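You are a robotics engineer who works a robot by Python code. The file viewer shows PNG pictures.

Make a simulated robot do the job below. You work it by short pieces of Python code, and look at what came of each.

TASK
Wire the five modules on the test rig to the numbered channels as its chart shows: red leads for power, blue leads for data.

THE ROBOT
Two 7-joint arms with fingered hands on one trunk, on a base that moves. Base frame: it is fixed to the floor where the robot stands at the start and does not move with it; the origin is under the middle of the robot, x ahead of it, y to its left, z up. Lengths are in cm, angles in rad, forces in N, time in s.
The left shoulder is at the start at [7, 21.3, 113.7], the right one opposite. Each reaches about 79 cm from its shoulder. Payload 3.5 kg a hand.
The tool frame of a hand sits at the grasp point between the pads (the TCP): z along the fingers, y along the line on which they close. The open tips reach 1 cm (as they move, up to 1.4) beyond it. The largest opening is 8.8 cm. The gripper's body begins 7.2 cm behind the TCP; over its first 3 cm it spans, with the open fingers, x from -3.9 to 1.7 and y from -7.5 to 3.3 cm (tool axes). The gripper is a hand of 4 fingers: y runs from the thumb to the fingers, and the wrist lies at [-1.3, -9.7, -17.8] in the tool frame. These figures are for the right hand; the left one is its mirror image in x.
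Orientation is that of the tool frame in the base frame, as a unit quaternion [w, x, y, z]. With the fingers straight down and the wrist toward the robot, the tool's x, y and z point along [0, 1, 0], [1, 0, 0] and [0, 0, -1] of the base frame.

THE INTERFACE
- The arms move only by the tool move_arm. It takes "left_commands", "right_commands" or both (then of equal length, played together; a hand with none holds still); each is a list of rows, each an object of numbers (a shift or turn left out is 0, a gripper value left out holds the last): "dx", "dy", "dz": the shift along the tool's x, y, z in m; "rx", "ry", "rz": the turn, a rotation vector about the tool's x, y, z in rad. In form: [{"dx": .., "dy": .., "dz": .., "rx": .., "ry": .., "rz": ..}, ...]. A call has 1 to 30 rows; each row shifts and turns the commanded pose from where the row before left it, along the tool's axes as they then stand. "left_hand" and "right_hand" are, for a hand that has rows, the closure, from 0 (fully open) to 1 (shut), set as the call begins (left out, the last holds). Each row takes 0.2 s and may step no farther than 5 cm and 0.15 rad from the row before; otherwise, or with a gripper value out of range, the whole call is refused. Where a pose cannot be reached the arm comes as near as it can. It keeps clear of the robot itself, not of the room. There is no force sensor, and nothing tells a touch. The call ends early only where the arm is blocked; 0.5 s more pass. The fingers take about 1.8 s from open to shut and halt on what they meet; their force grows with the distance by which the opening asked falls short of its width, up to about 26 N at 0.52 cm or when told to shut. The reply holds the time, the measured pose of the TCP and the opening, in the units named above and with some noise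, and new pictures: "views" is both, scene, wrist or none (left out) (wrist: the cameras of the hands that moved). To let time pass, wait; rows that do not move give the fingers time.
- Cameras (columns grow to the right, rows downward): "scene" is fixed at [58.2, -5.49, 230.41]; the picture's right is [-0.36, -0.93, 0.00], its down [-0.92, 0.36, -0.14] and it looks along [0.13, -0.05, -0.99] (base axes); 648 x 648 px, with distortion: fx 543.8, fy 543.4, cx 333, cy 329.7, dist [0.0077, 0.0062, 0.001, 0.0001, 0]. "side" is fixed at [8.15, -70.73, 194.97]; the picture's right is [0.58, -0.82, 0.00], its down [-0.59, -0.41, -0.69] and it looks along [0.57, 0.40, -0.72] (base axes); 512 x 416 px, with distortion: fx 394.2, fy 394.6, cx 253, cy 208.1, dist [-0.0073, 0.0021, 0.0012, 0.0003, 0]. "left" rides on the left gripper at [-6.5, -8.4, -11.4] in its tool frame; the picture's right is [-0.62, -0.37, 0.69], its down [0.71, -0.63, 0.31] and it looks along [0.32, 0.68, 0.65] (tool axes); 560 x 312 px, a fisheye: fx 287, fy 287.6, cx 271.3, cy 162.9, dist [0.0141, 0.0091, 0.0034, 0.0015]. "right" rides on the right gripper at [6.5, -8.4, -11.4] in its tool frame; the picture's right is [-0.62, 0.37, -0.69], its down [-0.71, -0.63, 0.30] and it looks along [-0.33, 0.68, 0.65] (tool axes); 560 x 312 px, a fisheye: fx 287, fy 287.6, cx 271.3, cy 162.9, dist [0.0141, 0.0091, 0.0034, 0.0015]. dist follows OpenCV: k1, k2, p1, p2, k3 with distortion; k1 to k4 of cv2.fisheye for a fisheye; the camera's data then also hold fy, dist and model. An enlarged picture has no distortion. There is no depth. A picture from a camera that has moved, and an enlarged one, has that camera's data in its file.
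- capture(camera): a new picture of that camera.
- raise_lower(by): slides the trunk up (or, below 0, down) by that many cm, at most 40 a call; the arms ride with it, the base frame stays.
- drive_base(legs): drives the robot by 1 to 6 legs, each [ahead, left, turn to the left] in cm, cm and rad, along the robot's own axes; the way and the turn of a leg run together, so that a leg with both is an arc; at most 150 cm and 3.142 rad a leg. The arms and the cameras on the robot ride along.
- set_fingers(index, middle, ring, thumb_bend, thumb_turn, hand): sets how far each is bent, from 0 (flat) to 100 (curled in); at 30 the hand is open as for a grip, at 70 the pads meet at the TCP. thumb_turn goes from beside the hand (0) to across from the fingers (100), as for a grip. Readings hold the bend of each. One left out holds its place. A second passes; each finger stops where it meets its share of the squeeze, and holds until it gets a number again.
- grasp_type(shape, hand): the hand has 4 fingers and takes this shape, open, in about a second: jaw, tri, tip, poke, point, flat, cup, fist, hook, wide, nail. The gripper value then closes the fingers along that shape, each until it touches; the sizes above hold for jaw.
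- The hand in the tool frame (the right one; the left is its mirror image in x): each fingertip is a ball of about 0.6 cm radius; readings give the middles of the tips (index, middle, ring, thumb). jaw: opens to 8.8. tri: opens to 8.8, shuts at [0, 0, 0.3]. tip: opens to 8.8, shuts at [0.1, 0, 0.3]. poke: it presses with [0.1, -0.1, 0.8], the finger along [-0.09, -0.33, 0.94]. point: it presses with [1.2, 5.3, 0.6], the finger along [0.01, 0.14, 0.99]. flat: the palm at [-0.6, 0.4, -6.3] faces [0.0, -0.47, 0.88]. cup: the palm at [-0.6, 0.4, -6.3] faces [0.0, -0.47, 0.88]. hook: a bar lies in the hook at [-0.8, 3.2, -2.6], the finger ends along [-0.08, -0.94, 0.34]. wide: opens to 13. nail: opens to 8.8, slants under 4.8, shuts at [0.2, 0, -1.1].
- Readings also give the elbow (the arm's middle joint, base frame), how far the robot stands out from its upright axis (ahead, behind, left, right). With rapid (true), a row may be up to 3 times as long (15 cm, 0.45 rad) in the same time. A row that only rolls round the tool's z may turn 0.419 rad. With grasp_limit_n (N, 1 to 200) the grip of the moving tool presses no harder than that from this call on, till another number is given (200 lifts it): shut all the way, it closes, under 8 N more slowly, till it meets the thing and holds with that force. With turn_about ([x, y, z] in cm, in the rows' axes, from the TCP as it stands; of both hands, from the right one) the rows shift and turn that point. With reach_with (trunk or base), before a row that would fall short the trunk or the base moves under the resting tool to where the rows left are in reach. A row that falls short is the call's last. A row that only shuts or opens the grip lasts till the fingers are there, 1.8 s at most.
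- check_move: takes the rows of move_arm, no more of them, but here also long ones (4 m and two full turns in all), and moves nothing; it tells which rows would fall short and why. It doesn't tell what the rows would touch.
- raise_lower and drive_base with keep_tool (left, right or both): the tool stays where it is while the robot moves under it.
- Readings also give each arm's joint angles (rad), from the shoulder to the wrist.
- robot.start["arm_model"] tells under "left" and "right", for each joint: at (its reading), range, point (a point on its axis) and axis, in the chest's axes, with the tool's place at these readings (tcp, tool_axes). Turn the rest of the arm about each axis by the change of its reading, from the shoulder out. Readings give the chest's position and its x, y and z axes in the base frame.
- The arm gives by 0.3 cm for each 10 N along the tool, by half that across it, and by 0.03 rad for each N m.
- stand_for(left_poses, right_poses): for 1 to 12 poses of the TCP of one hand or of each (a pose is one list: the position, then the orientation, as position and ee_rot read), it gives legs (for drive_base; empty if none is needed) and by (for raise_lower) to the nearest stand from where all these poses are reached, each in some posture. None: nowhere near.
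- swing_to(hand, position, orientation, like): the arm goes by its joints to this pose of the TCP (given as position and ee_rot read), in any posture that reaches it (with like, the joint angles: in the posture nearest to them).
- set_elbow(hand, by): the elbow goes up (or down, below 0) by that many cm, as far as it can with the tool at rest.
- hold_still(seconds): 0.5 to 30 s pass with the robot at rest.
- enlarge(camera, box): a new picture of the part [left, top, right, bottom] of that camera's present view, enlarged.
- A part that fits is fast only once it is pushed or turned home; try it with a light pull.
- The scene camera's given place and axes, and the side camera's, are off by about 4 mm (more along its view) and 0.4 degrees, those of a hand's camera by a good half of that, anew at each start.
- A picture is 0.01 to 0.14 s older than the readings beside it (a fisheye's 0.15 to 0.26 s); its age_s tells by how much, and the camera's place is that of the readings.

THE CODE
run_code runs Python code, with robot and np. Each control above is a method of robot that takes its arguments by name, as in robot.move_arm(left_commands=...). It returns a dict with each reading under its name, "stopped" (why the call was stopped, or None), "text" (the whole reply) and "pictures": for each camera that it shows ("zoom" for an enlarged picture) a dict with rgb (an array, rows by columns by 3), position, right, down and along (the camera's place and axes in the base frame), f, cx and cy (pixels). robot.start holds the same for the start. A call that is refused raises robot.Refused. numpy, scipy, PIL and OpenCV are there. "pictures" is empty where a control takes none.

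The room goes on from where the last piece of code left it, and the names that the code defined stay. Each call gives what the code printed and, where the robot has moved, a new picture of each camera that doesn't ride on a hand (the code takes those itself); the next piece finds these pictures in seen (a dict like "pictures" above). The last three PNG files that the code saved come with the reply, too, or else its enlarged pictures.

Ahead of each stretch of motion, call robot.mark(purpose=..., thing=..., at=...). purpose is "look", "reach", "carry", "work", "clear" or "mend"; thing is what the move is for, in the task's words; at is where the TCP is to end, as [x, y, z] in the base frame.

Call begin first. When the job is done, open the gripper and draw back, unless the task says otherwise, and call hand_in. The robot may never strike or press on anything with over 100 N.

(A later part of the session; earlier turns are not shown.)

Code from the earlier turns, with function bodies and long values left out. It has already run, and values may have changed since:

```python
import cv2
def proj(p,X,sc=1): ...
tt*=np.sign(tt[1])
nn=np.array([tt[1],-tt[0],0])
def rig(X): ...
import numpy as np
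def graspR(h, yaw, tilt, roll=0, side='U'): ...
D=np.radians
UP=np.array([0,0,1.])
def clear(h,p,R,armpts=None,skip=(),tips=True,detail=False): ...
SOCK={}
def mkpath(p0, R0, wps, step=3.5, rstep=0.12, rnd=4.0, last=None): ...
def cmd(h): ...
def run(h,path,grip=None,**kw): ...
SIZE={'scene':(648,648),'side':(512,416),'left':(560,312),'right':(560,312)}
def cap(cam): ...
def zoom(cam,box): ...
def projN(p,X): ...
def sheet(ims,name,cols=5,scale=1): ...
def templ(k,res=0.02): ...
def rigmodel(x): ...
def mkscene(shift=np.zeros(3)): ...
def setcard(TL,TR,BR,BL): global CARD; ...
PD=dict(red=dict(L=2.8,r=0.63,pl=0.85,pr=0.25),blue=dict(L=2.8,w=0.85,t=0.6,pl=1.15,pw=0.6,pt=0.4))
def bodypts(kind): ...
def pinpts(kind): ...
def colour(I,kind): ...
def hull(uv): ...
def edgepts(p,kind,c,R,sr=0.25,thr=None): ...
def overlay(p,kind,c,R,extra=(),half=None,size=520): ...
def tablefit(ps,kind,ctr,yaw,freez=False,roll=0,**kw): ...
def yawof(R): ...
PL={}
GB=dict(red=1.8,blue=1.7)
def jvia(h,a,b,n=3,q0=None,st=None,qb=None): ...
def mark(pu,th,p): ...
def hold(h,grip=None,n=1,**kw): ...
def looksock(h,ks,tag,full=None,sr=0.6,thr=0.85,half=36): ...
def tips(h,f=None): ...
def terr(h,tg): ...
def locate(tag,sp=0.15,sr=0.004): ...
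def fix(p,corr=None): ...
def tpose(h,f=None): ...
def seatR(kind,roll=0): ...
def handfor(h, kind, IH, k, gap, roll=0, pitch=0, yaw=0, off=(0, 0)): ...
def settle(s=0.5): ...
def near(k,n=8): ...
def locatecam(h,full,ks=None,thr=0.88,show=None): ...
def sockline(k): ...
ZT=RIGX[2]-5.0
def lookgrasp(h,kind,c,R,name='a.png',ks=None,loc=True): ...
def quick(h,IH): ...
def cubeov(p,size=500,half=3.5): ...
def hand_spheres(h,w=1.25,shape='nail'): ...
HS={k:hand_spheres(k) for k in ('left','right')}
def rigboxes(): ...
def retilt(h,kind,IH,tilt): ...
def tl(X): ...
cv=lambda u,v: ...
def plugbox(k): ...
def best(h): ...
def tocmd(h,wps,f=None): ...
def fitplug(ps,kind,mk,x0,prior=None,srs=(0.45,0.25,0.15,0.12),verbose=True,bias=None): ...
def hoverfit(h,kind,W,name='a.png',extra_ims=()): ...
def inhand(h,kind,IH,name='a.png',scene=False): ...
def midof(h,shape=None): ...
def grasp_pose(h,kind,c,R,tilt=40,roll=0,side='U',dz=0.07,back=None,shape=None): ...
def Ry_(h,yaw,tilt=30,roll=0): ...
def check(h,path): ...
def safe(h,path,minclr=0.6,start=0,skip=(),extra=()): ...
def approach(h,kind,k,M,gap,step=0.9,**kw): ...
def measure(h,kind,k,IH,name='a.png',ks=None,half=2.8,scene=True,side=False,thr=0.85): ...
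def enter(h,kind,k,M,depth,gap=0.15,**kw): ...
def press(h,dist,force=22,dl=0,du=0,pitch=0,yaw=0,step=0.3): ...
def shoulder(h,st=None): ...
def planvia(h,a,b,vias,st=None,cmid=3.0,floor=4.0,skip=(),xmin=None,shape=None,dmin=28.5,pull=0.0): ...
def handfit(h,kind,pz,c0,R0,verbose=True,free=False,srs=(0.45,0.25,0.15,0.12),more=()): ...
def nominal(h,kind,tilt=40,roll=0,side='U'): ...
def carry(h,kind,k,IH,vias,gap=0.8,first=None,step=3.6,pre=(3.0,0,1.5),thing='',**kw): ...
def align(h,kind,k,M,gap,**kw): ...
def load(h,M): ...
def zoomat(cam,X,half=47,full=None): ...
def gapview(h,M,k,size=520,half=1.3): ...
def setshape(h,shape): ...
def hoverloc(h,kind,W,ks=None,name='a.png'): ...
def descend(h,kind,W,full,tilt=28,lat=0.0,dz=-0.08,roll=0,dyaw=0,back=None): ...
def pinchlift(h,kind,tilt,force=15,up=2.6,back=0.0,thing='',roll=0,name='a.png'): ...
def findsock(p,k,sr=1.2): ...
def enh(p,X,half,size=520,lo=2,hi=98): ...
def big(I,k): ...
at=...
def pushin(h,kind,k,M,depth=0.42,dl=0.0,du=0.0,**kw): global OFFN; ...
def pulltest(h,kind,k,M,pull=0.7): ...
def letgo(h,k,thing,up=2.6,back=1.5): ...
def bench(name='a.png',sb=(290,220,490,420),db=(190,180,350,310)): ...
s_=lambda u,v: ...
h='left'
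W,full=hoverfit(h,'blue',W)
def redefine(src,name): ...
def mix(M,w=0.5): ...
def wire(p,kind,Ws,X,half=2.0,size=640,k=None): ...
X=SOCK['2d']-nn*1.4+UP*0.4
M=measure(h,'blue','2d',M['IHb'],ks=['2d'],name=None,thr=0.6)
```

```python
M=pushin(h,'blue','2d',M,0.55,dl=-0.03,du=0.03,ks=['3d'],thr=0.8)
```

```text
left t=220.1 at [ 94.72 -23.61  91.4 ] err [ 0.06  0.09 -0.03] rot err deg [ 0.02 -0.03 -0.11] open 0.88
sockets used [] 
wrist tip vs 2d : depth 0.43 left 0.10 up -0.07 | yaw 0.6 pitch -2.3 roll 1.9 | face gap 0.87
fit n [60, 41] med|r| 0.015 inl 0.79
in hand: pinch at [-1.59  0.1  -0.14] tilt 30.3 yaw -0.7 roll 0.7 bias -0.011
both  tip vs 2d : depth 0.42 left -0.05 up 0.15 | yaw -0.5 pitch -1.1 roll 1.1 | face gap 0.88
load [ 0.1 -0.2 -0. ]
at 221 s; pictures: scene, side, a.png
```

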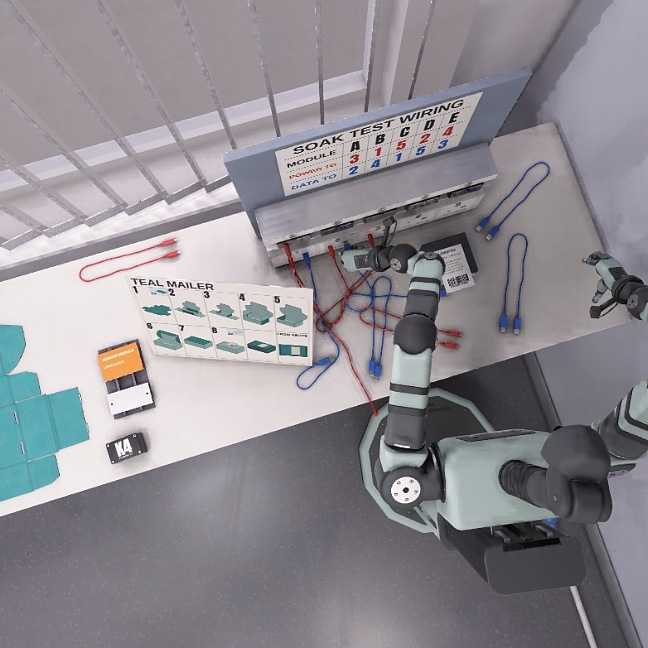

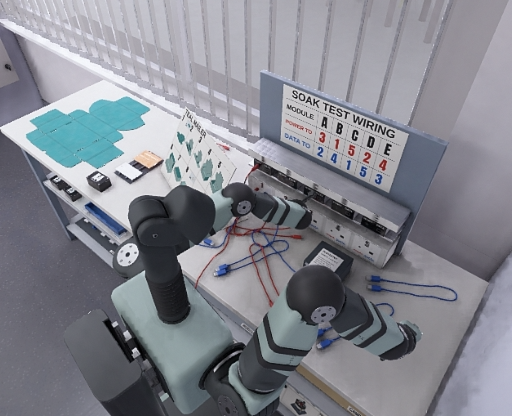

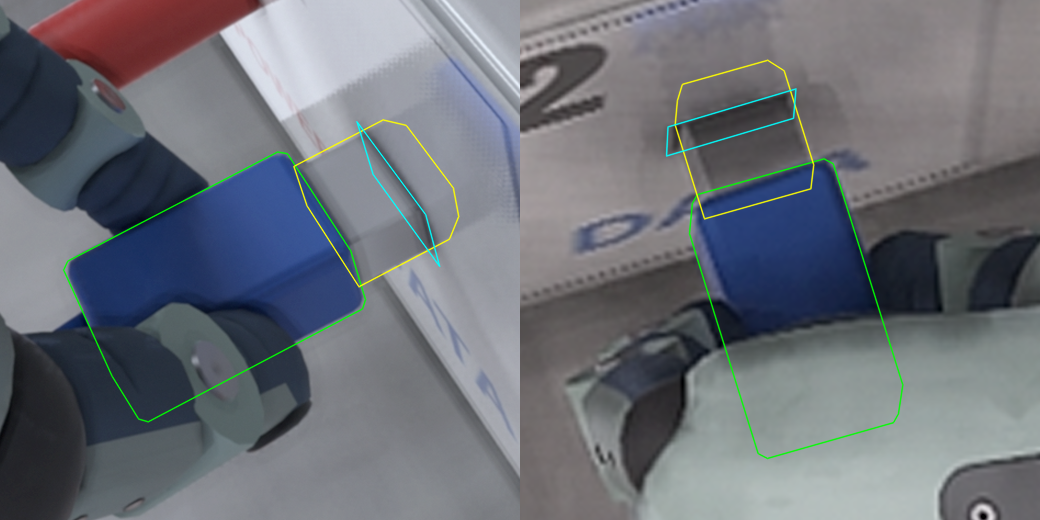

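```python
def seatview(h,kind,k,M,ks,thr=0.8):
    M=measure(h,kind,k,M['IHb'],ks=ks,name=None,thr=thr); load(h,M); print(clear(h,*tpose(h,M['full']),detail=True))
    sheet([overlay(M['pz'],kind,*M['Wb'],size=480,half=2.8),enh(M['scene'],SOCK[k],1.8,480)[0],gapview(h,M,k,480)],'a.png',3); return M
press(h,0.87+0.55,dl=-0.15,pitch=3,force=22)
M=seatview(h,'blue','2d',M,['3d'])
```

```text
left t=223.1 at [ 95.92 -23.87  91.47] err [-0.13  0.09  0.05] rot err deg [0.04 0.24 0.3 ] open 0.6
sockets used [] 
wrist tip vs 2d : depth 1.35 left 0.16 up -0.15 | yaw 1.0 pitch -0.7 roll 1.8 | face gap -0.05
fit n [55, 39] med|r| 0.015 inl 0.80
in hand: pinch at [-1.28  0.09  0.07] tilt 28.5 yaw -2.4 roll 0.3 bias -0.005
both  tip vs 2d : depth 1.34 left -0.03 up 0.12 | yaw -1.9 pitch 3.3 roll 1.6 | face gap -0.04
load [ 0.28 -0.28  0.01]
{'table': 4.4, 'rig': 0.6, 'rigtop': 1.3, 'mod1': 4.4, 'mod2': 0.8, 'mod3': 5.5, 'plug3p': 3.1, 'plug2p': 0.5}
at 224 s; pictures: scene, side, a.png
```

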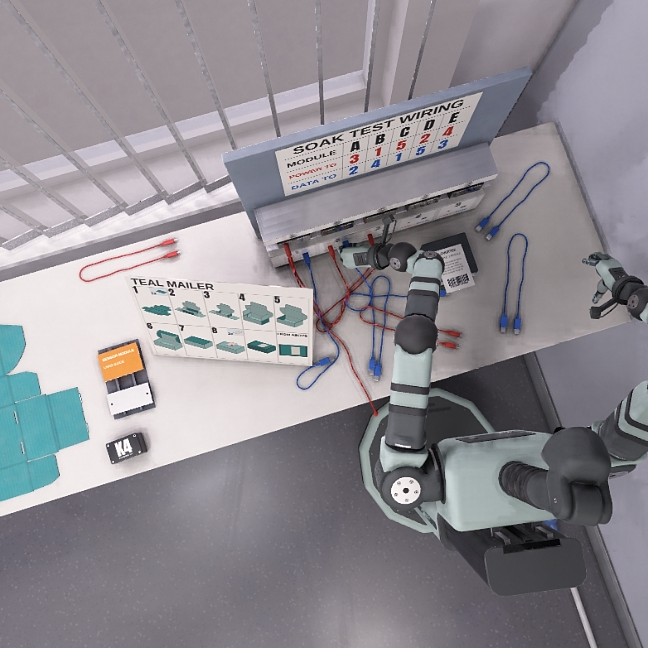

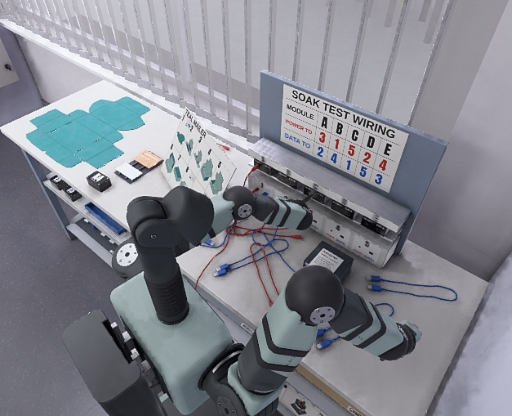

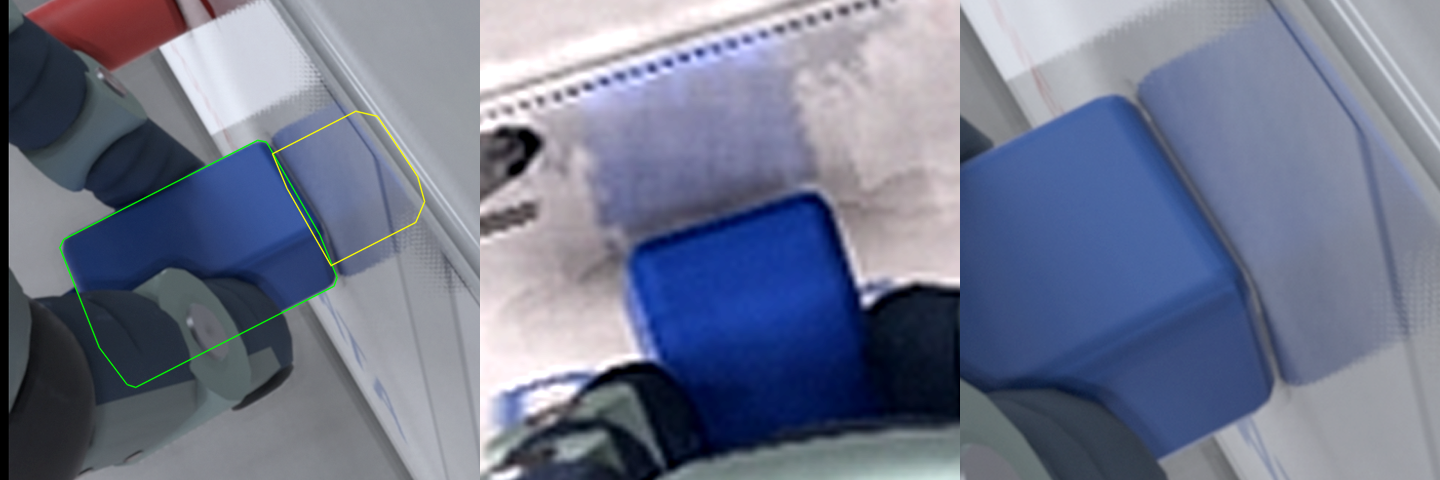

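```python
pulltest(h,'blue','2d',M)
```

```text
left t=225.1 at [ 95.48 -23.61  91.46] err [0.39 0.05 0.04] rot err deg [ 0.05 -0.12 -0.18] open 0.71
hand moved [-0.57  0.01  0.16]
at 226 s; pictures: scene, side, a.png
```

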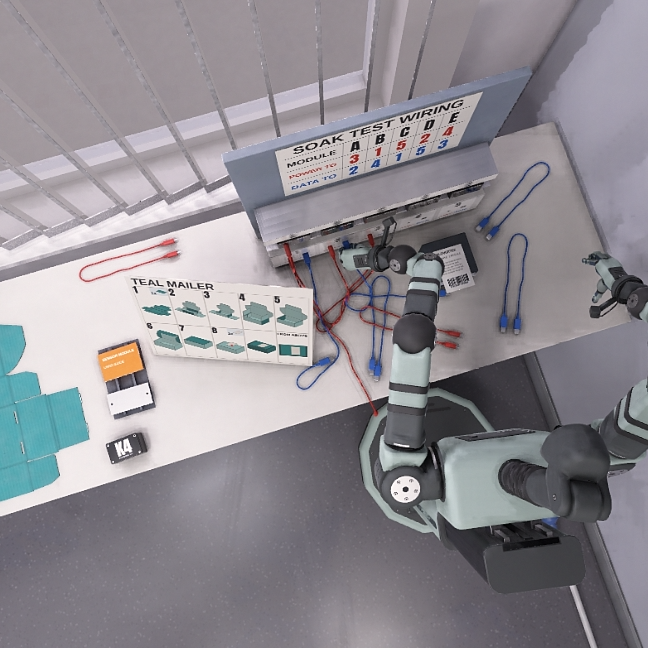

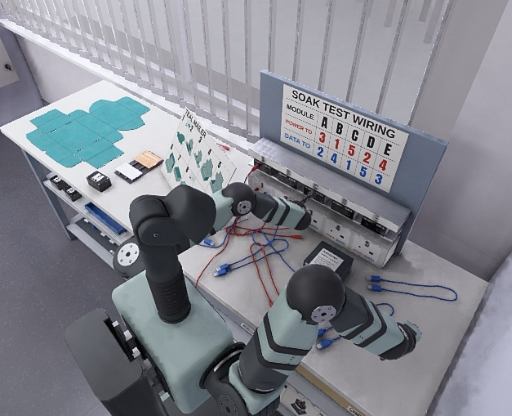

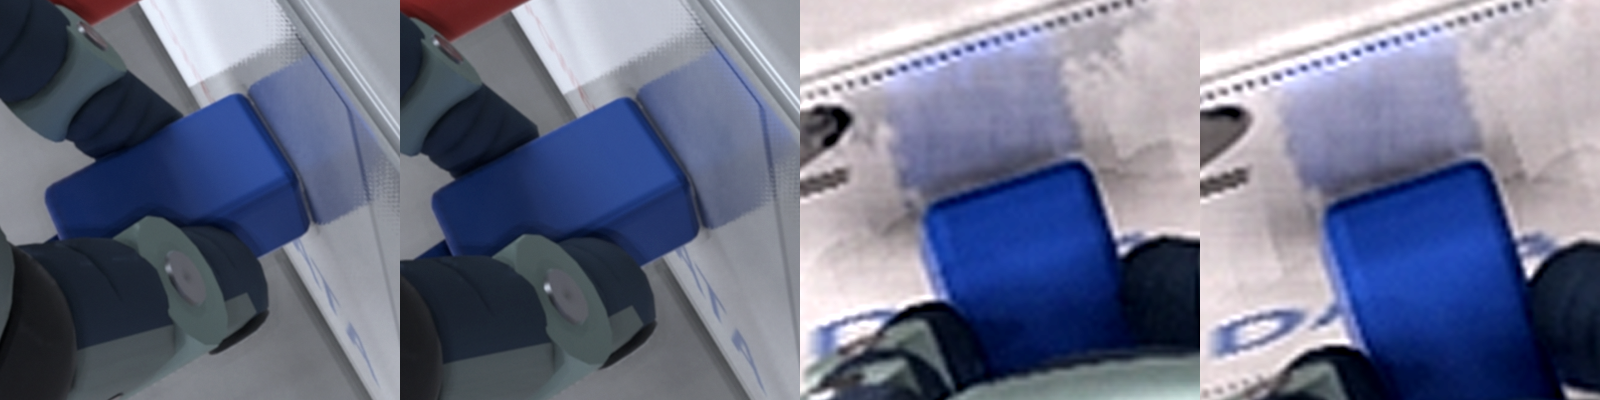

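```python
letgo(h,'2d','blue lead in channel 2 data',up=2.6,back=2.0)
za,zb=bench()
```

```text
open 2.3 tips [0.03, 1.69, 0.34] [0.0, -1.68, 0.19] None
left t=228.7 at [ 93.21 -23.57  94.14] err [ 0.12 -0.07  0.12] rot err deg [-0.02 -0.23  0.04] open 2.3
at 229 s; pictures: scene, side, a.png
```

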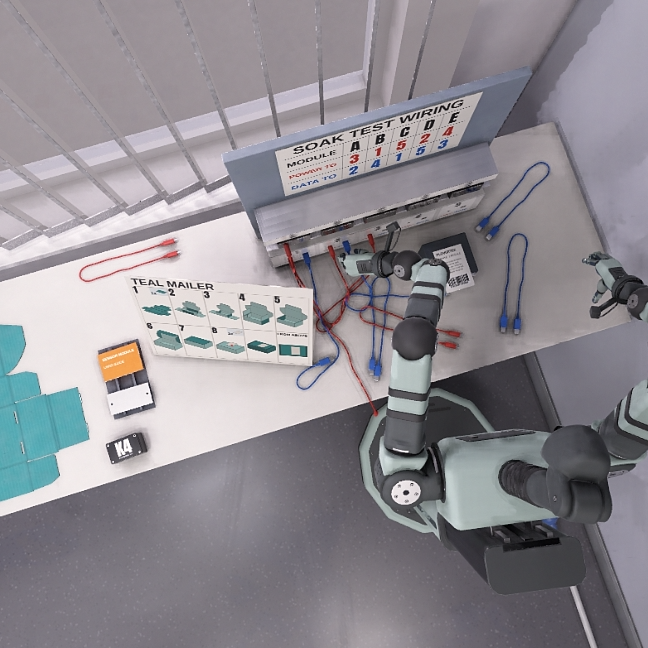

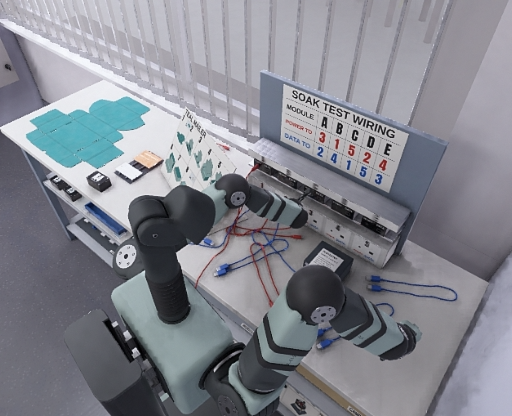

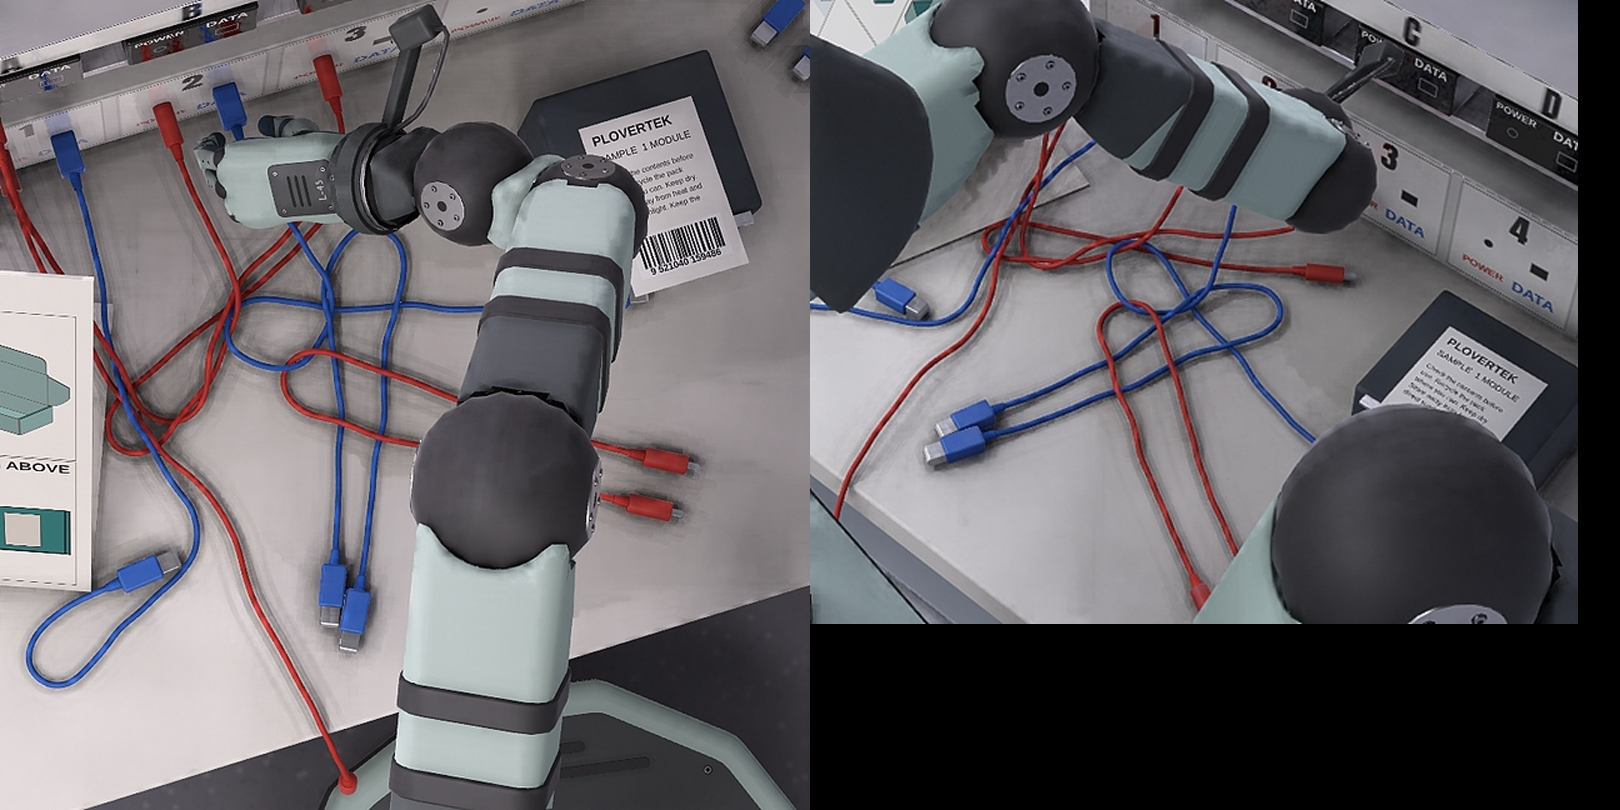

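```python
def nomIH(hh,kind,tilt,back=None):
    R=graspR(hh,0,D(tilt)).T; return midof(hh,'nail' if kind=='red' else 'tip')+R[:,0]*(back or GB[kind]),R
HS0=dict(HS)
for k in ['4p','4d','5p','5d']:
    kind='red' if k[1]=='p' else 'blue'
    for hh in('left','right'):
        HS[hh]=hand_spheres(hh,1.4,'nail' if kind=='red' else 'tip'); out=[]
        for tilt in (24,28,32,36):
            IHn=nomIH(hh,kind,tilt,2.0 if kind=='red' else 1.7); c0=clear(hh,*handfor(hh,kind,IHn,k,-PD[kind]['pl']),detail=True); c1=clear(hh,*handfor(hh,kind,IHn,k,0.5),detail=True)
            out.append('%d: box %.1f/%.1f mod %.1f'%(tilt,c0.get('printer',9),c1.get('printer',9),min([v for n,v in c0.items() if n[:3]=='mod' or n=='rigtop']+[9])))
        print(k,hh,' | '.join(out))
HS.update(HS0)
a=zoom('side',[290,225,370,290]); b=zoom('scene',[405,220,495,310]); sheet([big(a['rgb'],1.4),b['rgb']],'a.png',2)
f=cap('left'); sheet([big(f['rgb'],2)],'b.png',1); print(rig(PL['b1a'][0]))
```

```text
4p left 24: box 1.1/-0.1 mod -0.7 | 28: box 0.7/-0.2 mod 0.2 | 32: box 0.4/-0.4 mod 1.1 | 36: box 0.1/-0.4 mod 2.0
4p right 24: box 0.0/-0.8 mod -0.7 | 28: box -0.4/-1.1 mod 0.2 | 32: box -0.8/-1.4 mod 1.1 | 36: box -1.0/-1.7 mod 2.0
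4d left 24: box 0.6/-0.7 mod -0.4 | 28: box 0.3/-0.9 mod 0.5 | 32: box -0.1/-1.0 mod 1.4 | 36: box -0.5/-1.1 mod 2.4
4d right 24: box 0.6/-0.7 mod -0.4 | 28: box 0.3/-0.9 mod 0.5 | 32: box -0.1/-1.0 mod 1.4 | 36: box -0.5/-1.1 mod 2.4
5p left 24: box 0.0/-0.8 mod -0.2 | 28: box -0.4/-1.1 mod 0.7 | 32: box -0.8/-1.4 mod 1.6 | 36: box -1.0/-1.7 mod 2.5
5p right 24: box 0.1/-0.5 mod -0.7 | 28: box -0.3/-0.5 mod 0.2 | 32: box -0.6/-0.6 mod 1.1 | 36: box -1.0/-1.0 mod 2.0
5d left 24: box 0.8/-0.1 mod 3.3 | 28: box 0.5/-0.1 mod 3.7 | 32: box 0.2/-0.1 mod 4.2 | 36: box -0.1/-0.1 mod 4.8
5d right 24: box 2.3/1.8 mod -0.4 | 28: box 2.1/1.7 mod 0.5 | 32: box 1.9/1.4 mod 1.4 | 36: box 1.7/1.1 mod 2.4
[ 20.35 -37.22  86.72]
at 229 s; pictures: a.png, b.png
```

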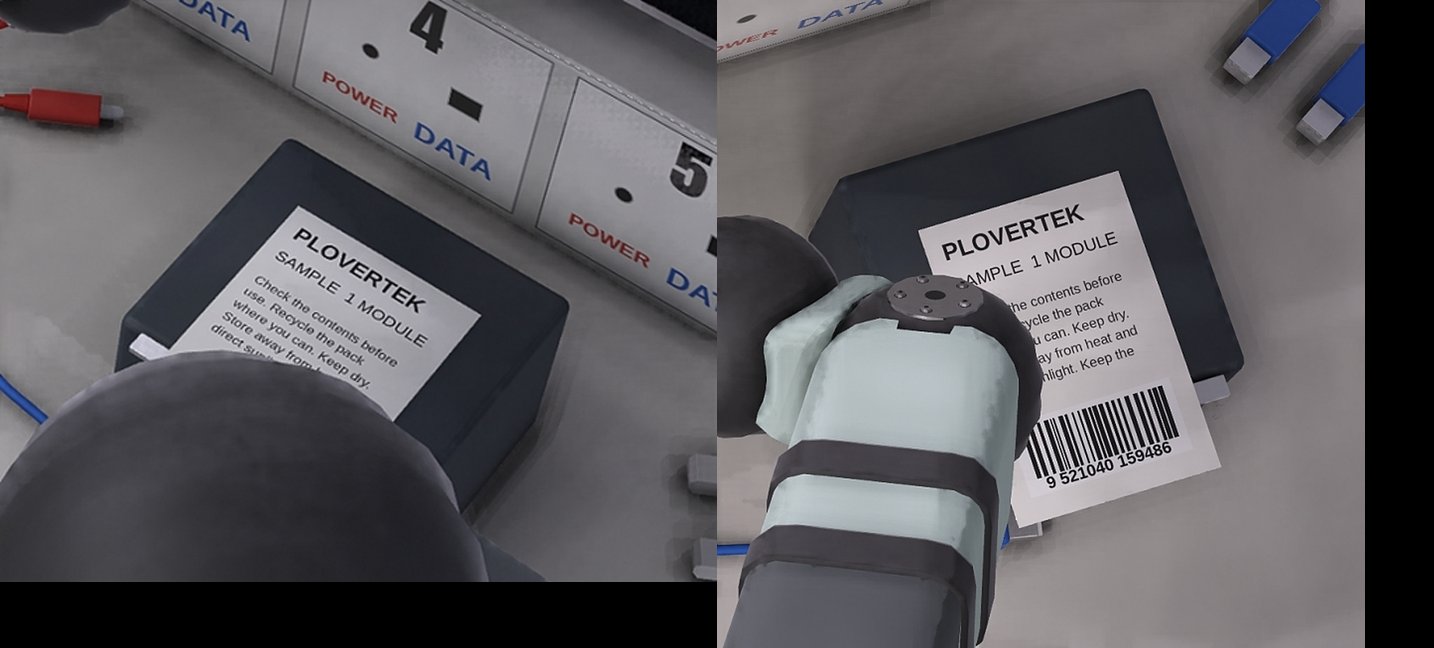

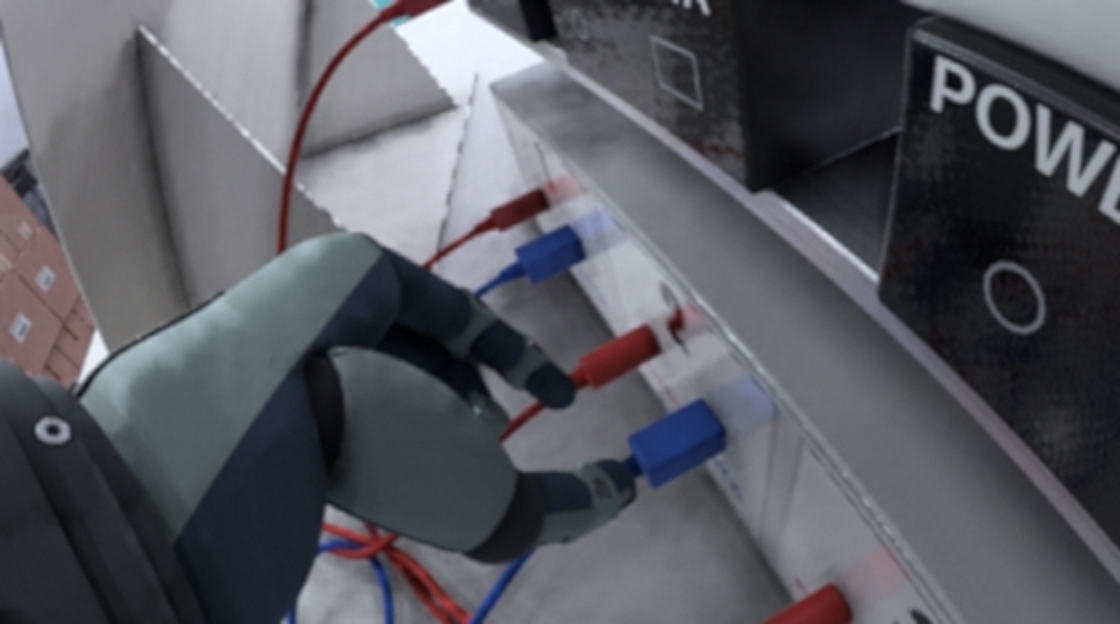

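```python
def topview(cam,x0,x1,y0,y1,z=ZT+0.25,ppc=22,grid=5):
    cs=np.array([[x,y,z] for x in(x0,x1) for y in(y0,y1)]); f=cap(cam); uv=np.array([proj(fix(f),c) for c in cs]); c=(uv.min(0)+uv.max(0))/2; W,H=SIZE[cam]
    hf=max((uv.max(0)-uv.min(0))/2*np.array([1,W/H]))+2; hv=hf*H/W
    p=zoom(cam,[max(0,c[0]-hf),max(0,c[1]-hv),min(W,c[0]+hf),min(H,c[1]+hv)]); q=fix(p)
    ys=y1-np.arange(int((y1-y0)*ppc))/ppc; xs=x1-np.arange(int((x1-x0)*ppc))/ppc; Y,X_=np.meshgrid(ys,xs); P=np.stack([X_,Y,np.full_like(X_,z)],-1).reshape(-1,3)
    u=projN(q,P).reshape(*X_.shape,2).astype(np.float32); I=cv2.remap(p['rgb'],u[...,0],u[...,1],cv2.INTER_CUBIC); I=np.ascontiguousarray((255*(I/255.)**0.8).astype(np.uint8))
    for x in range(int(np.ceil(x0/grid))*grid,int(x1)+1,grid):
        for y in range(int(np.ceil(y0/grid))*grid,int(y1)+1,grid):
            a,b=int((y1-y)*ppc),int((x1-x)*ppc); cv2.drawMarker(I,(a,b),(255,255,0),0,7,1)
            if x%10==0 and y%10==0: cv2.putText(I,'%d,%d'%(x,y),(a+3,b-3),0,0.38,(0,90,0),1,cv2.LINE_AA)
    return I
sheet([topview('scene',58,92,-48,-14),topview('side',58,92,-48,-14)],'a.png',2)
```

```text
at 229 s; pictures: a.png
```

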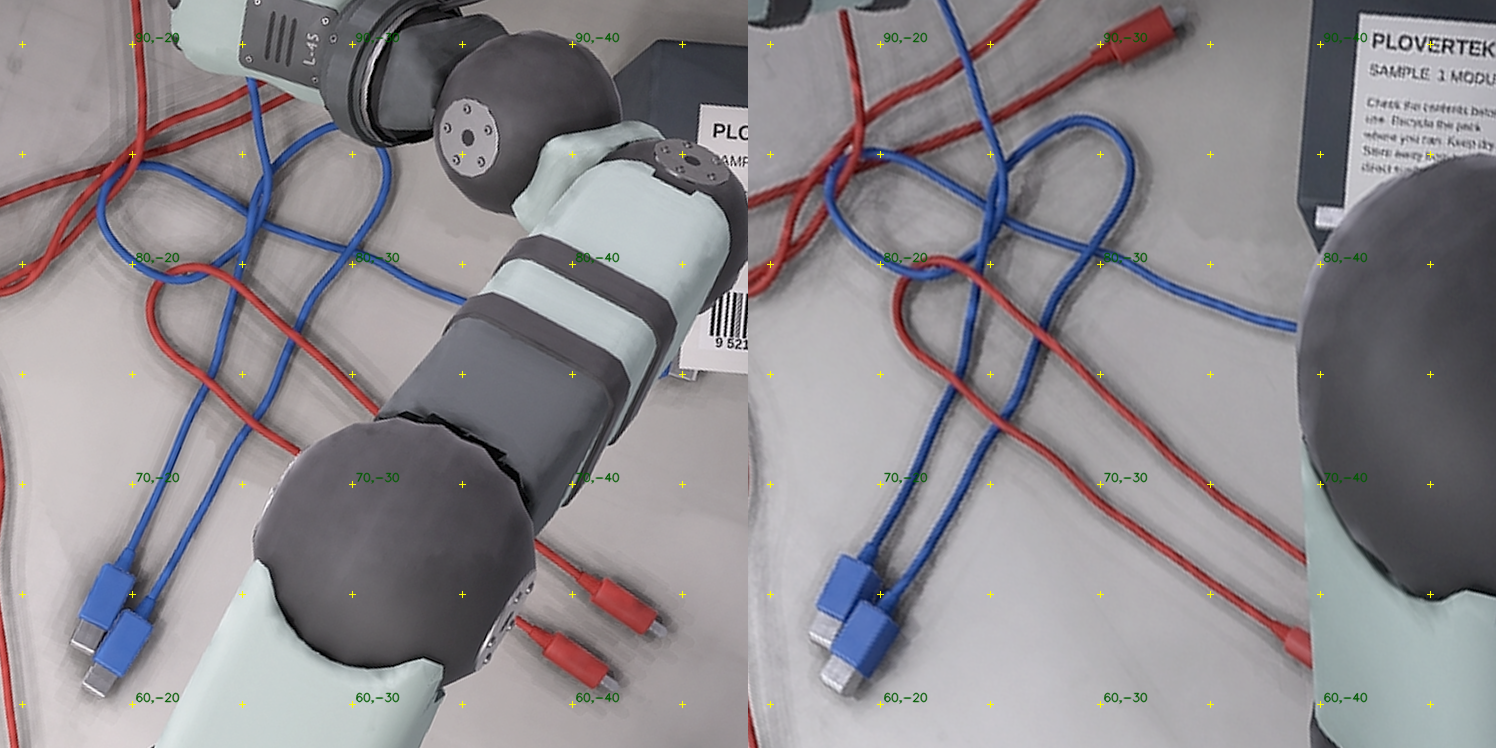

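```python
h='left'
def cordpose(h,P,yaw,tilt=40,dz=0.52,roll=0,shape=None):
    G=Ry_(h,yaw,tilt,roll); return np.array([P[0],P[1],ZT+dz])-G@midof(h,shape),G
g,G=cordpose(h,(77.6,-37.4),-106); g2,G2=cordpose(h,(75.9,-31.6),-100,dz=0.7)
print(clear(h,g,G,detail=True,tips=False))
a=best(h); hov=(g+UP*2.6+tt*0.7,G)
V=planvia(h,a,hov,[(a[0]-nn*5+UP*1.5-tt*2,Ry_(h,-25,33,0)),(np.array([80,-33.,92.5]),Ry_(h,-85,39,0))])
wps=tocmd(h,V+[hov,(g+UP*0.8,G),(g,G),(g2,G2)])
path=mkpath(*cmd(h),wps[:3],step=3.6,rstep=0.13,rnd=3); path+=mkpath(*wps[2],wps[3:4],step=1.0)+[wps[4]]
drag=mkpath(*wps[4],wps[5:],step=1.2)
safe(h,path[:-2],minclr=0.6,start=1,extra=path[-2:]+drag)
mark('reach','cord of the blue lead, behind its second plug',g); run(h,path,grip=0.745); settle()
f=cap(h); sheet([big(f['rgb'],2)],'a.png',1); print(tips(h,f))
```

```text
{'table': 0.9, 'printer': 3.5}
plan: len 41 min clr-need -0.0 wrist dist 35.5..46.7
[array([ 91.37, -25.47,  93.26]), array([ 82.19, -34.03,  90.56])]
left 16 rows; worst clr (2.47, 'table', 15) min margin 0.34 max err 0.00 q [ 1.95  0.73  0.67  2.02  0.01  0.33 -0.36] elbow [ 65.27  -0.36 120.15]
every row is in reach
left t=233.4 at [ 77.83 -37.03  86.94] err [0.27 0.04 0.2 ] rot err deg [-0.22 -0.42  0.04] open 2.43
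[array([ 79.37, -37.75,  86.69]), array([ 76.18, -36.74,  86.84])]
at 234 s; pictures: scene, side, a.png
```

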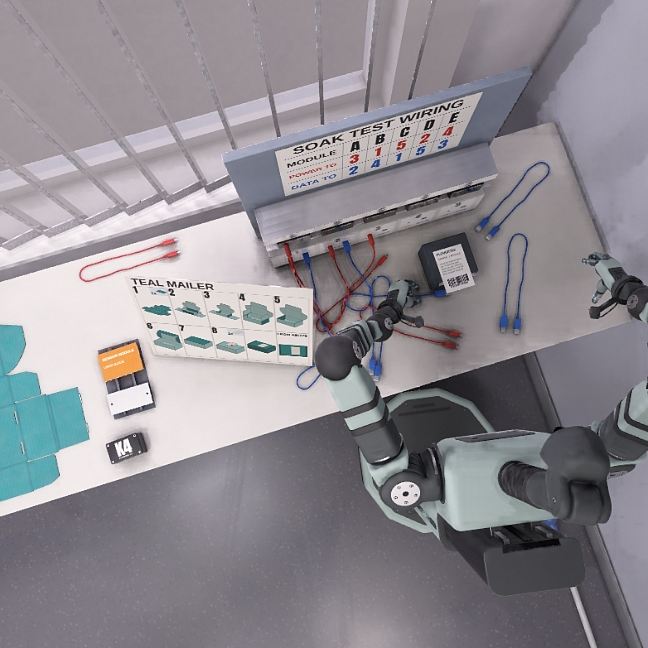

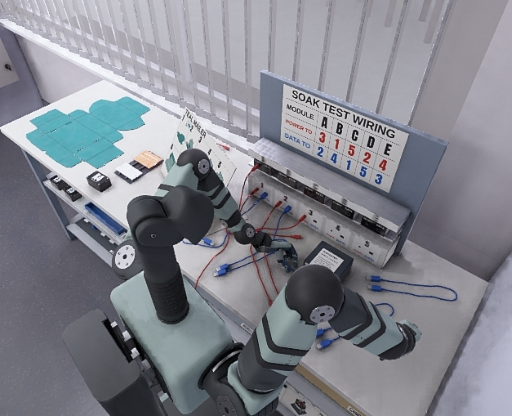

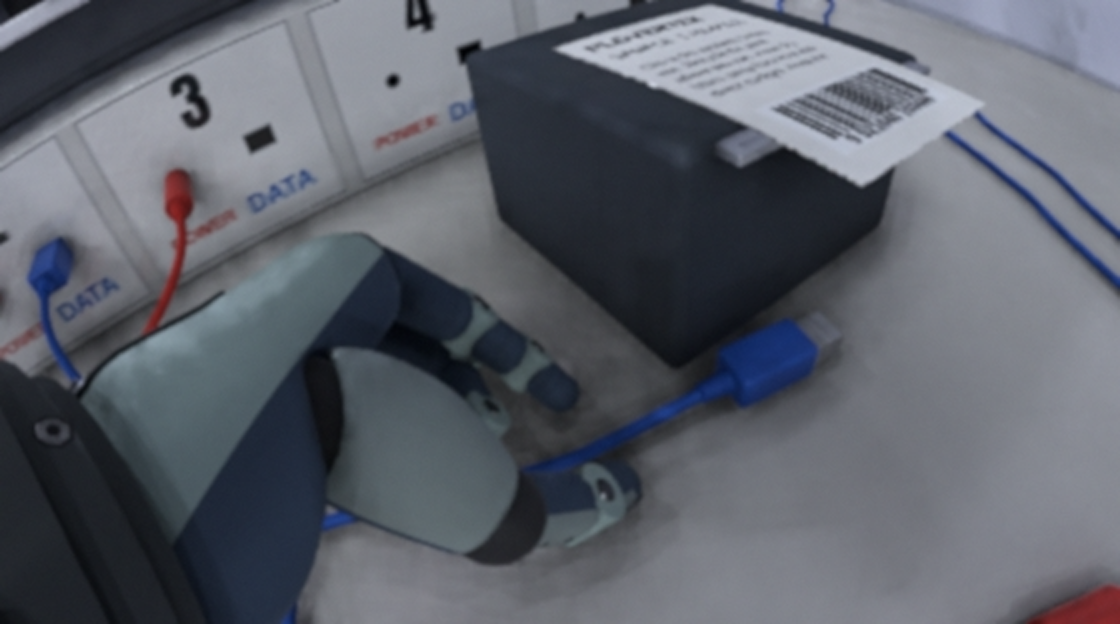

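```python
hold(h,1.0,grasp_limit_n=5); mark('work','draw the blue plug out from the printer',g2)
run(h,drag); settle()
f=cap(h); sheet([big(f['rgb'],2)],'a.png',1); print(tips(h,f))
```

```text
open 0.52 tips [-0.08, 0.81, 0.38] [-0.15, -0.98, 0.24] None
left t=236.5 at [ 76.02 -31.17  86.98] err [0.18 0.1  0.06] rot err deg [-0.29 -0.08 -0.27] open 0.0
[array([ 75.86, -31.61,  86.95]), array([ 75.33, -31.53,  86.8 ])]
at 237 s; pictures: scene, side, a.png
```

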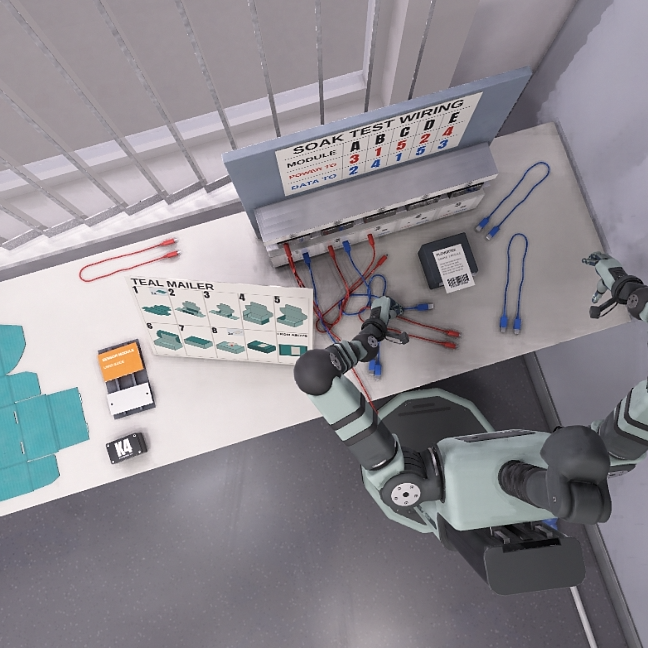

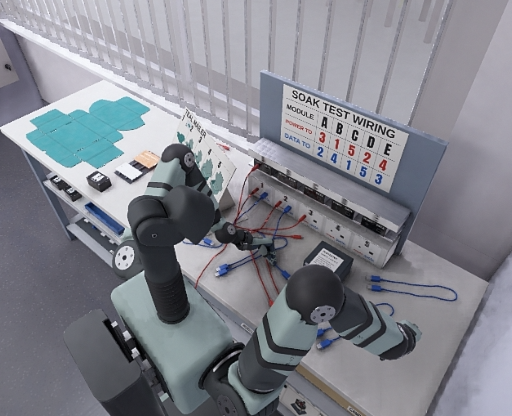

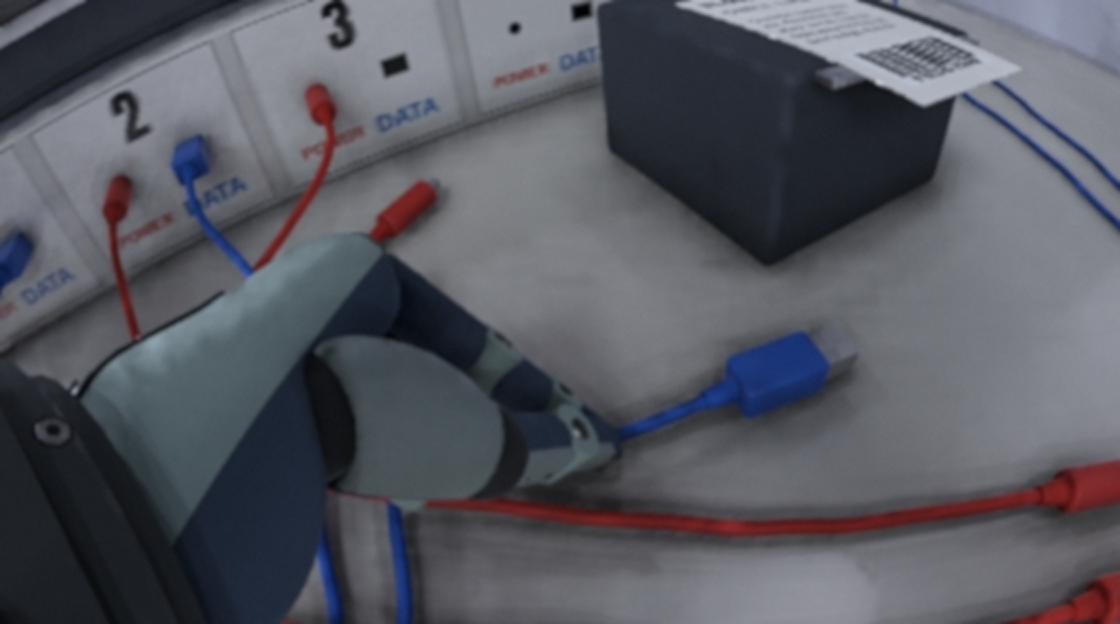

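```python
hold(h,0.745,grasp_limit_n=5)
SC=cap('scene'); c=at(SC,(423,307)); ps=[zoomat('scene',c,54),zoomat('side',c,43)]
W=PL['b1a']=tablefit(ps,'blue',c,D(-108)); sheet([overlay(p,'blue',*W,size=400,half=3) for p in ps],'a.png',2)
for tilt in (32,40,48):
    g,G=grasp_pose(h,'blue',*W,tilt=tilt,dz=0.08); IHn=nomIH(h,'blue',tilt,1.8)
    print(tilt,clear(h,g,G,detail=True,tips=False),clear(h,*handfor(h,'blue',IHn,'Ad',-1.3),detail=True),clear(h,*handfor(h,'blue',IHn,'Ad',2.5),detail=True))
```

```text
open 3.11 tips [-0.06, 2.3, 0.21] [-0.06, -1.91, 0.19] None
Traceback (most recent call last):
  File "code125", line 3, in <module>
    W=PL['b1a']=tablefit(ps,'blue',c,D(-108)); sheet([overlay(p,'blue',*W,size=400,half=3) for p in ps],'a.png',2)
                ~~~~~~~~^^^^^^^^^^^^^^^^^^^^^
TypeError: 'str' object is not callable
at 239 s; pictures: scene, side, 927_zoom.png, 929_zoom.png
```

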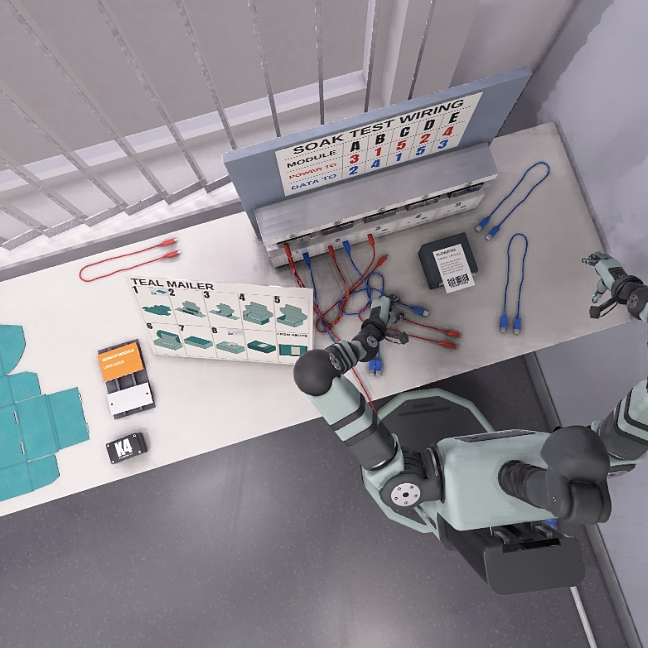

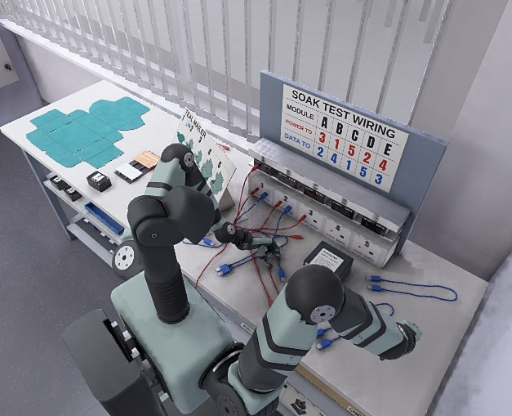

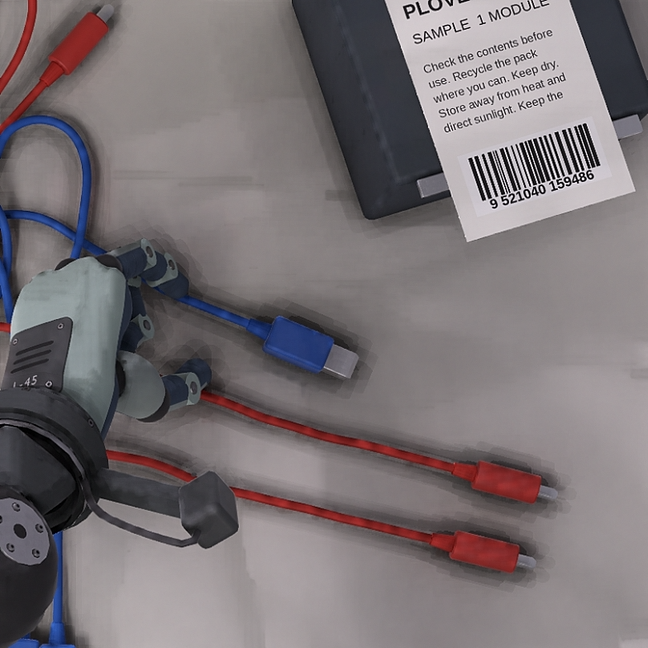

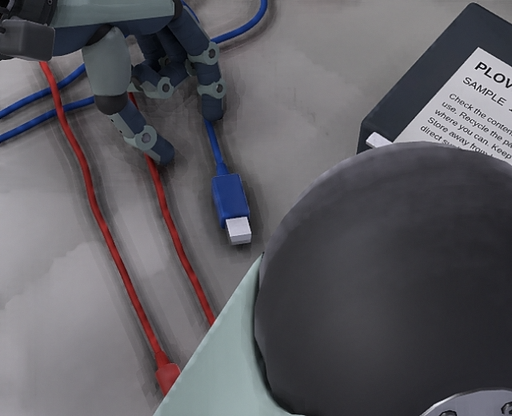

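```python
import types,dis
def names(co):
    s=set(co.co_names)
    for c in co.co_consts:
        if isinstance(c,types.CodeType): s|=names(c)
    return s
G_=globals(); used={}
for n,f in list(G_.items()):
    if isinstance(f,types.FunctionType) and f.__globals__ is G_:
        for m in names(f.__code__):
            if m in G_ and not callable(G_[m]) and not isinstance(G_[m],types.ModuleType): used.setdefault(m,[]).append(n)
for m,v in used.items(): print(m,type(G_[m]).__name__,v[:6])
```

```text
O1 ndarray ['rig', 'unrig', 'ba']
nn ndarray ['rig', 'unrig', 'scan', 'findsock', 'ba', 'seatR']
tt ndarray ['rig', 'unrig', 'findsock', 'ba', 'handfor', 'sockline']
MD dict ['fk', 'ik', 'margin', 'shoulder']
r_ float ['ik', 'clear', 'mkpath', 'ba', 'fitplug', 'hoverfit']
RL ndarray ['tool']
pL ndarray ['tool']
RR ndarray ['rbox', 'ba', 'seatR', 'measure', 'pulltest', 'load']
foot ndarray ['mkscene']
cBL ndarray ['mkscene', 'setcard']
ZT float64 ['mkscene', 'tablefit', 'rigboxes', 'planvia', 'cordpose']
upp ndarray ['mkscene']
RYAW float64 ['mkscene', 'scan', 'ba']
cTL ndarray ['mkscene', 'setcard']
cTR ndarray ['mkscene', 'setcard']
cBR ndarray ['mkscene', 'setcard']
lat ndarray ['mkscene', 'setcard']
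HS dict ['clear', 'setshape']
OB dict ['clear', 'setcard', 'rigboxes', 'plugbox', 'planvia']
SOCK dict ['scan', 'findsock', 'addsock', 'ba', 'addlm', 'looksock']
ST dict ['upd', 'pose', 'stand', 'simulate', 'jvia', 'tips']
CMD dict ['cmd', 'run', 'drive', 'pulltest', 'load', 'pushin']
robot Robot ['check', 'run', 'drive', 'cap', 'zoom', 'mark']
pi int ['drive', 'bodypts', 'pinpts', 'sockline']
CORR dict ['fix', 'ba', 'tpose', 'locate']
SIZE dict ['zoomat', '_za', 'topview']
UP ndarray ['findsock', 'rigmodel', 'ba', 'grasp_pose', 'handfor', 'sockline']
OBS list ['addsock', 'ba', 'addlm', 'locate', 'locatecam']
LM dict ['ba', 'addlm', 'locate']
RIGX ndarray ['ba']
CARD dict ['setcard']
PD dict ['bodypts', 'pinpts', 'edgepts', 'tablefit', 'handfor', 'measure']
full dict ['bodypts', 'pinpts']
roll int ['edgepts']
hh str ['tablefit']
GB dict ['grasp_pose', 'handfit', 'nominal', 'nomIH']
MOUNT dict ['tpose']
ROLLS float ['handfit']
ZOFF dict ['handfit']
YOFF dict ['handfit']
FILLED set ['locatecam', 'letgo']
TAG list ['locatecam']
FULL dict ['measure', 'quick', 'hoverfit', 'inhand', 'hoverloc']
Rcam ndarray ['cubeov']
camc ndarray ['cubeov']
cube ndarray ['cubeov']
MIDZ dict ['retilt']
pt ndarray ['tl']
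Rt ndarray ['tl']
MID dict ['midof']
OFFN ndarray ['pulltest', 'load', 'pushin']
at 239 s; pictures: none, as the robot has not moved
```

```python
ins=[i for c in [tablefit.__code__]+[c for c in tablefit.__code__.co_consts if isinstance(c,types.CodeType)] for i in dis.get_instructions(c)]
for j,i in enumerate(ins):
    if i.argval=='hh': print([x.argrepr or x.opname for x in ins[j:j+4]])
def hh(kind): return PD[kind]['r'] if kind=='red' else PD[kind]['t']
SC=cap('scene'); c=at(SC,(423,312)); c=at(ps[0],(298,345)); ps=[zoomat('scene',c,54),zoomat('side',c,43)]
W=PL['b1a']=tablefit(ps,'blue',c,D(-132)); sheet([overlay(p,'blue',*W,size=400,half=3) for p in ps],'a.png',2)
for tilt in (32,40,48):
    g,G=grasp_pose(h,'blue',*W,tilt=tilt,dz=0.08); R_=graspR(h,0,D(tilt)).T; IHn=(midof(h,'tip')+R_[:,0]*1.8,R_)
    print(tilt,clear(h,g,G,detail=True,tips=False),clear(h,*handfor(h,'blue',IHn,'Ad',-1.3),detail=True),clear(h,*handfor(h,'blue',IHn,'Ad',2.5),detail=True))
```

```text
['hh + NULL', 'kind', 'CALL', 'to L2']
fit n [81, 58] med|r| 0.010 inl 0.95
blue centre [ 73.71 -35.88  86.72] yaw -135.3 pitch -0.0
32 {'table': 1.6, 'printer': 3.4} {'card': 4.5, 'rigtop': 1.7, 'mod0': 1.2, 'mod1': 2.7, 'plugAp': 0.6} {'card': 2.9, 'rigtop': 5.5, 'mod0': 5.0, 'mod1': 5.9, 'plugAp': 2.1}
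40 {'table': 1.0, 'printer': 3.7} {'card': 3.9, 'rigtop': 1.7, 'mod0': 1.2, 'mod1': 2.9, 'plugAp': 0.5} {'card': 2.9, 'rigtop': 5.5, 'mod0': 5.0, 'mod1': 6.0, 'plugAp': 2.2}
48 {'table': 0.4, 'printer': 3.8} {'card': 3.9, 'rigtop': 1.7, 'mod0': 1.2, 'mod1': 3.0, 'plugAp': 0.5} {'card': 3.1, 'rigtop': 5.5, 'mod0': 5.0, 'mod1': 6.0, 'plugAp': 2.3}
at 239 s; pictures: a.png
```

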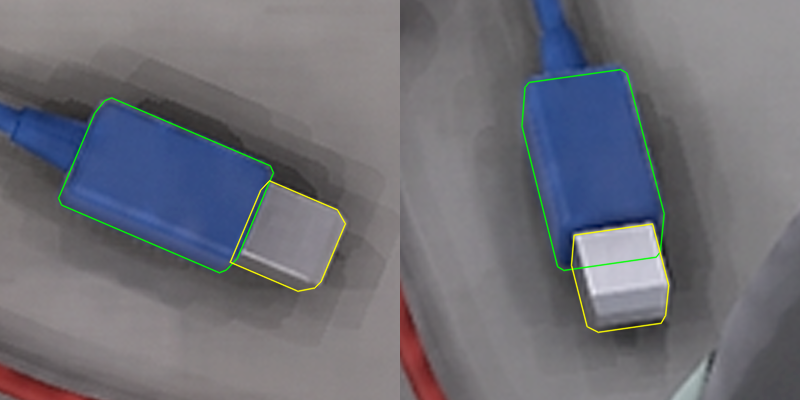

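```python
g,G=grasp_pose(h,'blue',*W,tilt=42,dz=0.1); a=best(h); hov=(g+UP*2.4,G)
wps=tocmd(h,[(a[0]+UP*1.8,a[1]),hov]); path=mkpath(*cmd(h),wps,step=1.8,rstep=0.12,rnd=1.5)
safe(h,path,minclr=0.5,start=1,extra=tocmd(h,[(g,G)])); mark('reach','blue lead, second plug',g); run(h,path); settle()
c=W[0]-W[1][:,0]*1.36; W=PL['b1a']=tablefit([zoomat('side',c,43)],'blue',c,yawof(W[1]))
W,full=hoverfit(h,'blue',W)
```

```text
left 7 rows; worst clr (2.78, 'table', 0) min margin 0.36 max err 0.00 q [ 2.11  0.46  0.18  1.85 -0.55 -0.22 -0.46] elbow [ 65.76  -6.42 124.96]
every row is in reach
left t=240.6 at [ 74.09 -35.22  89.27] err [-0.05  0.17 -0.05] rot err deg [-0.02 -0.18 -0.05] open 2.17
fit n [23] med|r| 0.020 inl 0.65
blue centre [ 73.61 -36.28  86.72] yaw -127.4 pitch -0.0
fit n [27] med|r| 0.019 inl 0.81
camera shift [-0.24 -0.   -0.02] prior [-0.11  0.05  0.01] dyaw -10.4 tips in plug frame [array([-2.1 ,  1.37,  2.15]), array([-2.12, -2.23,  2.21])]
at 241 s; pictures: scene, side, a.png
```

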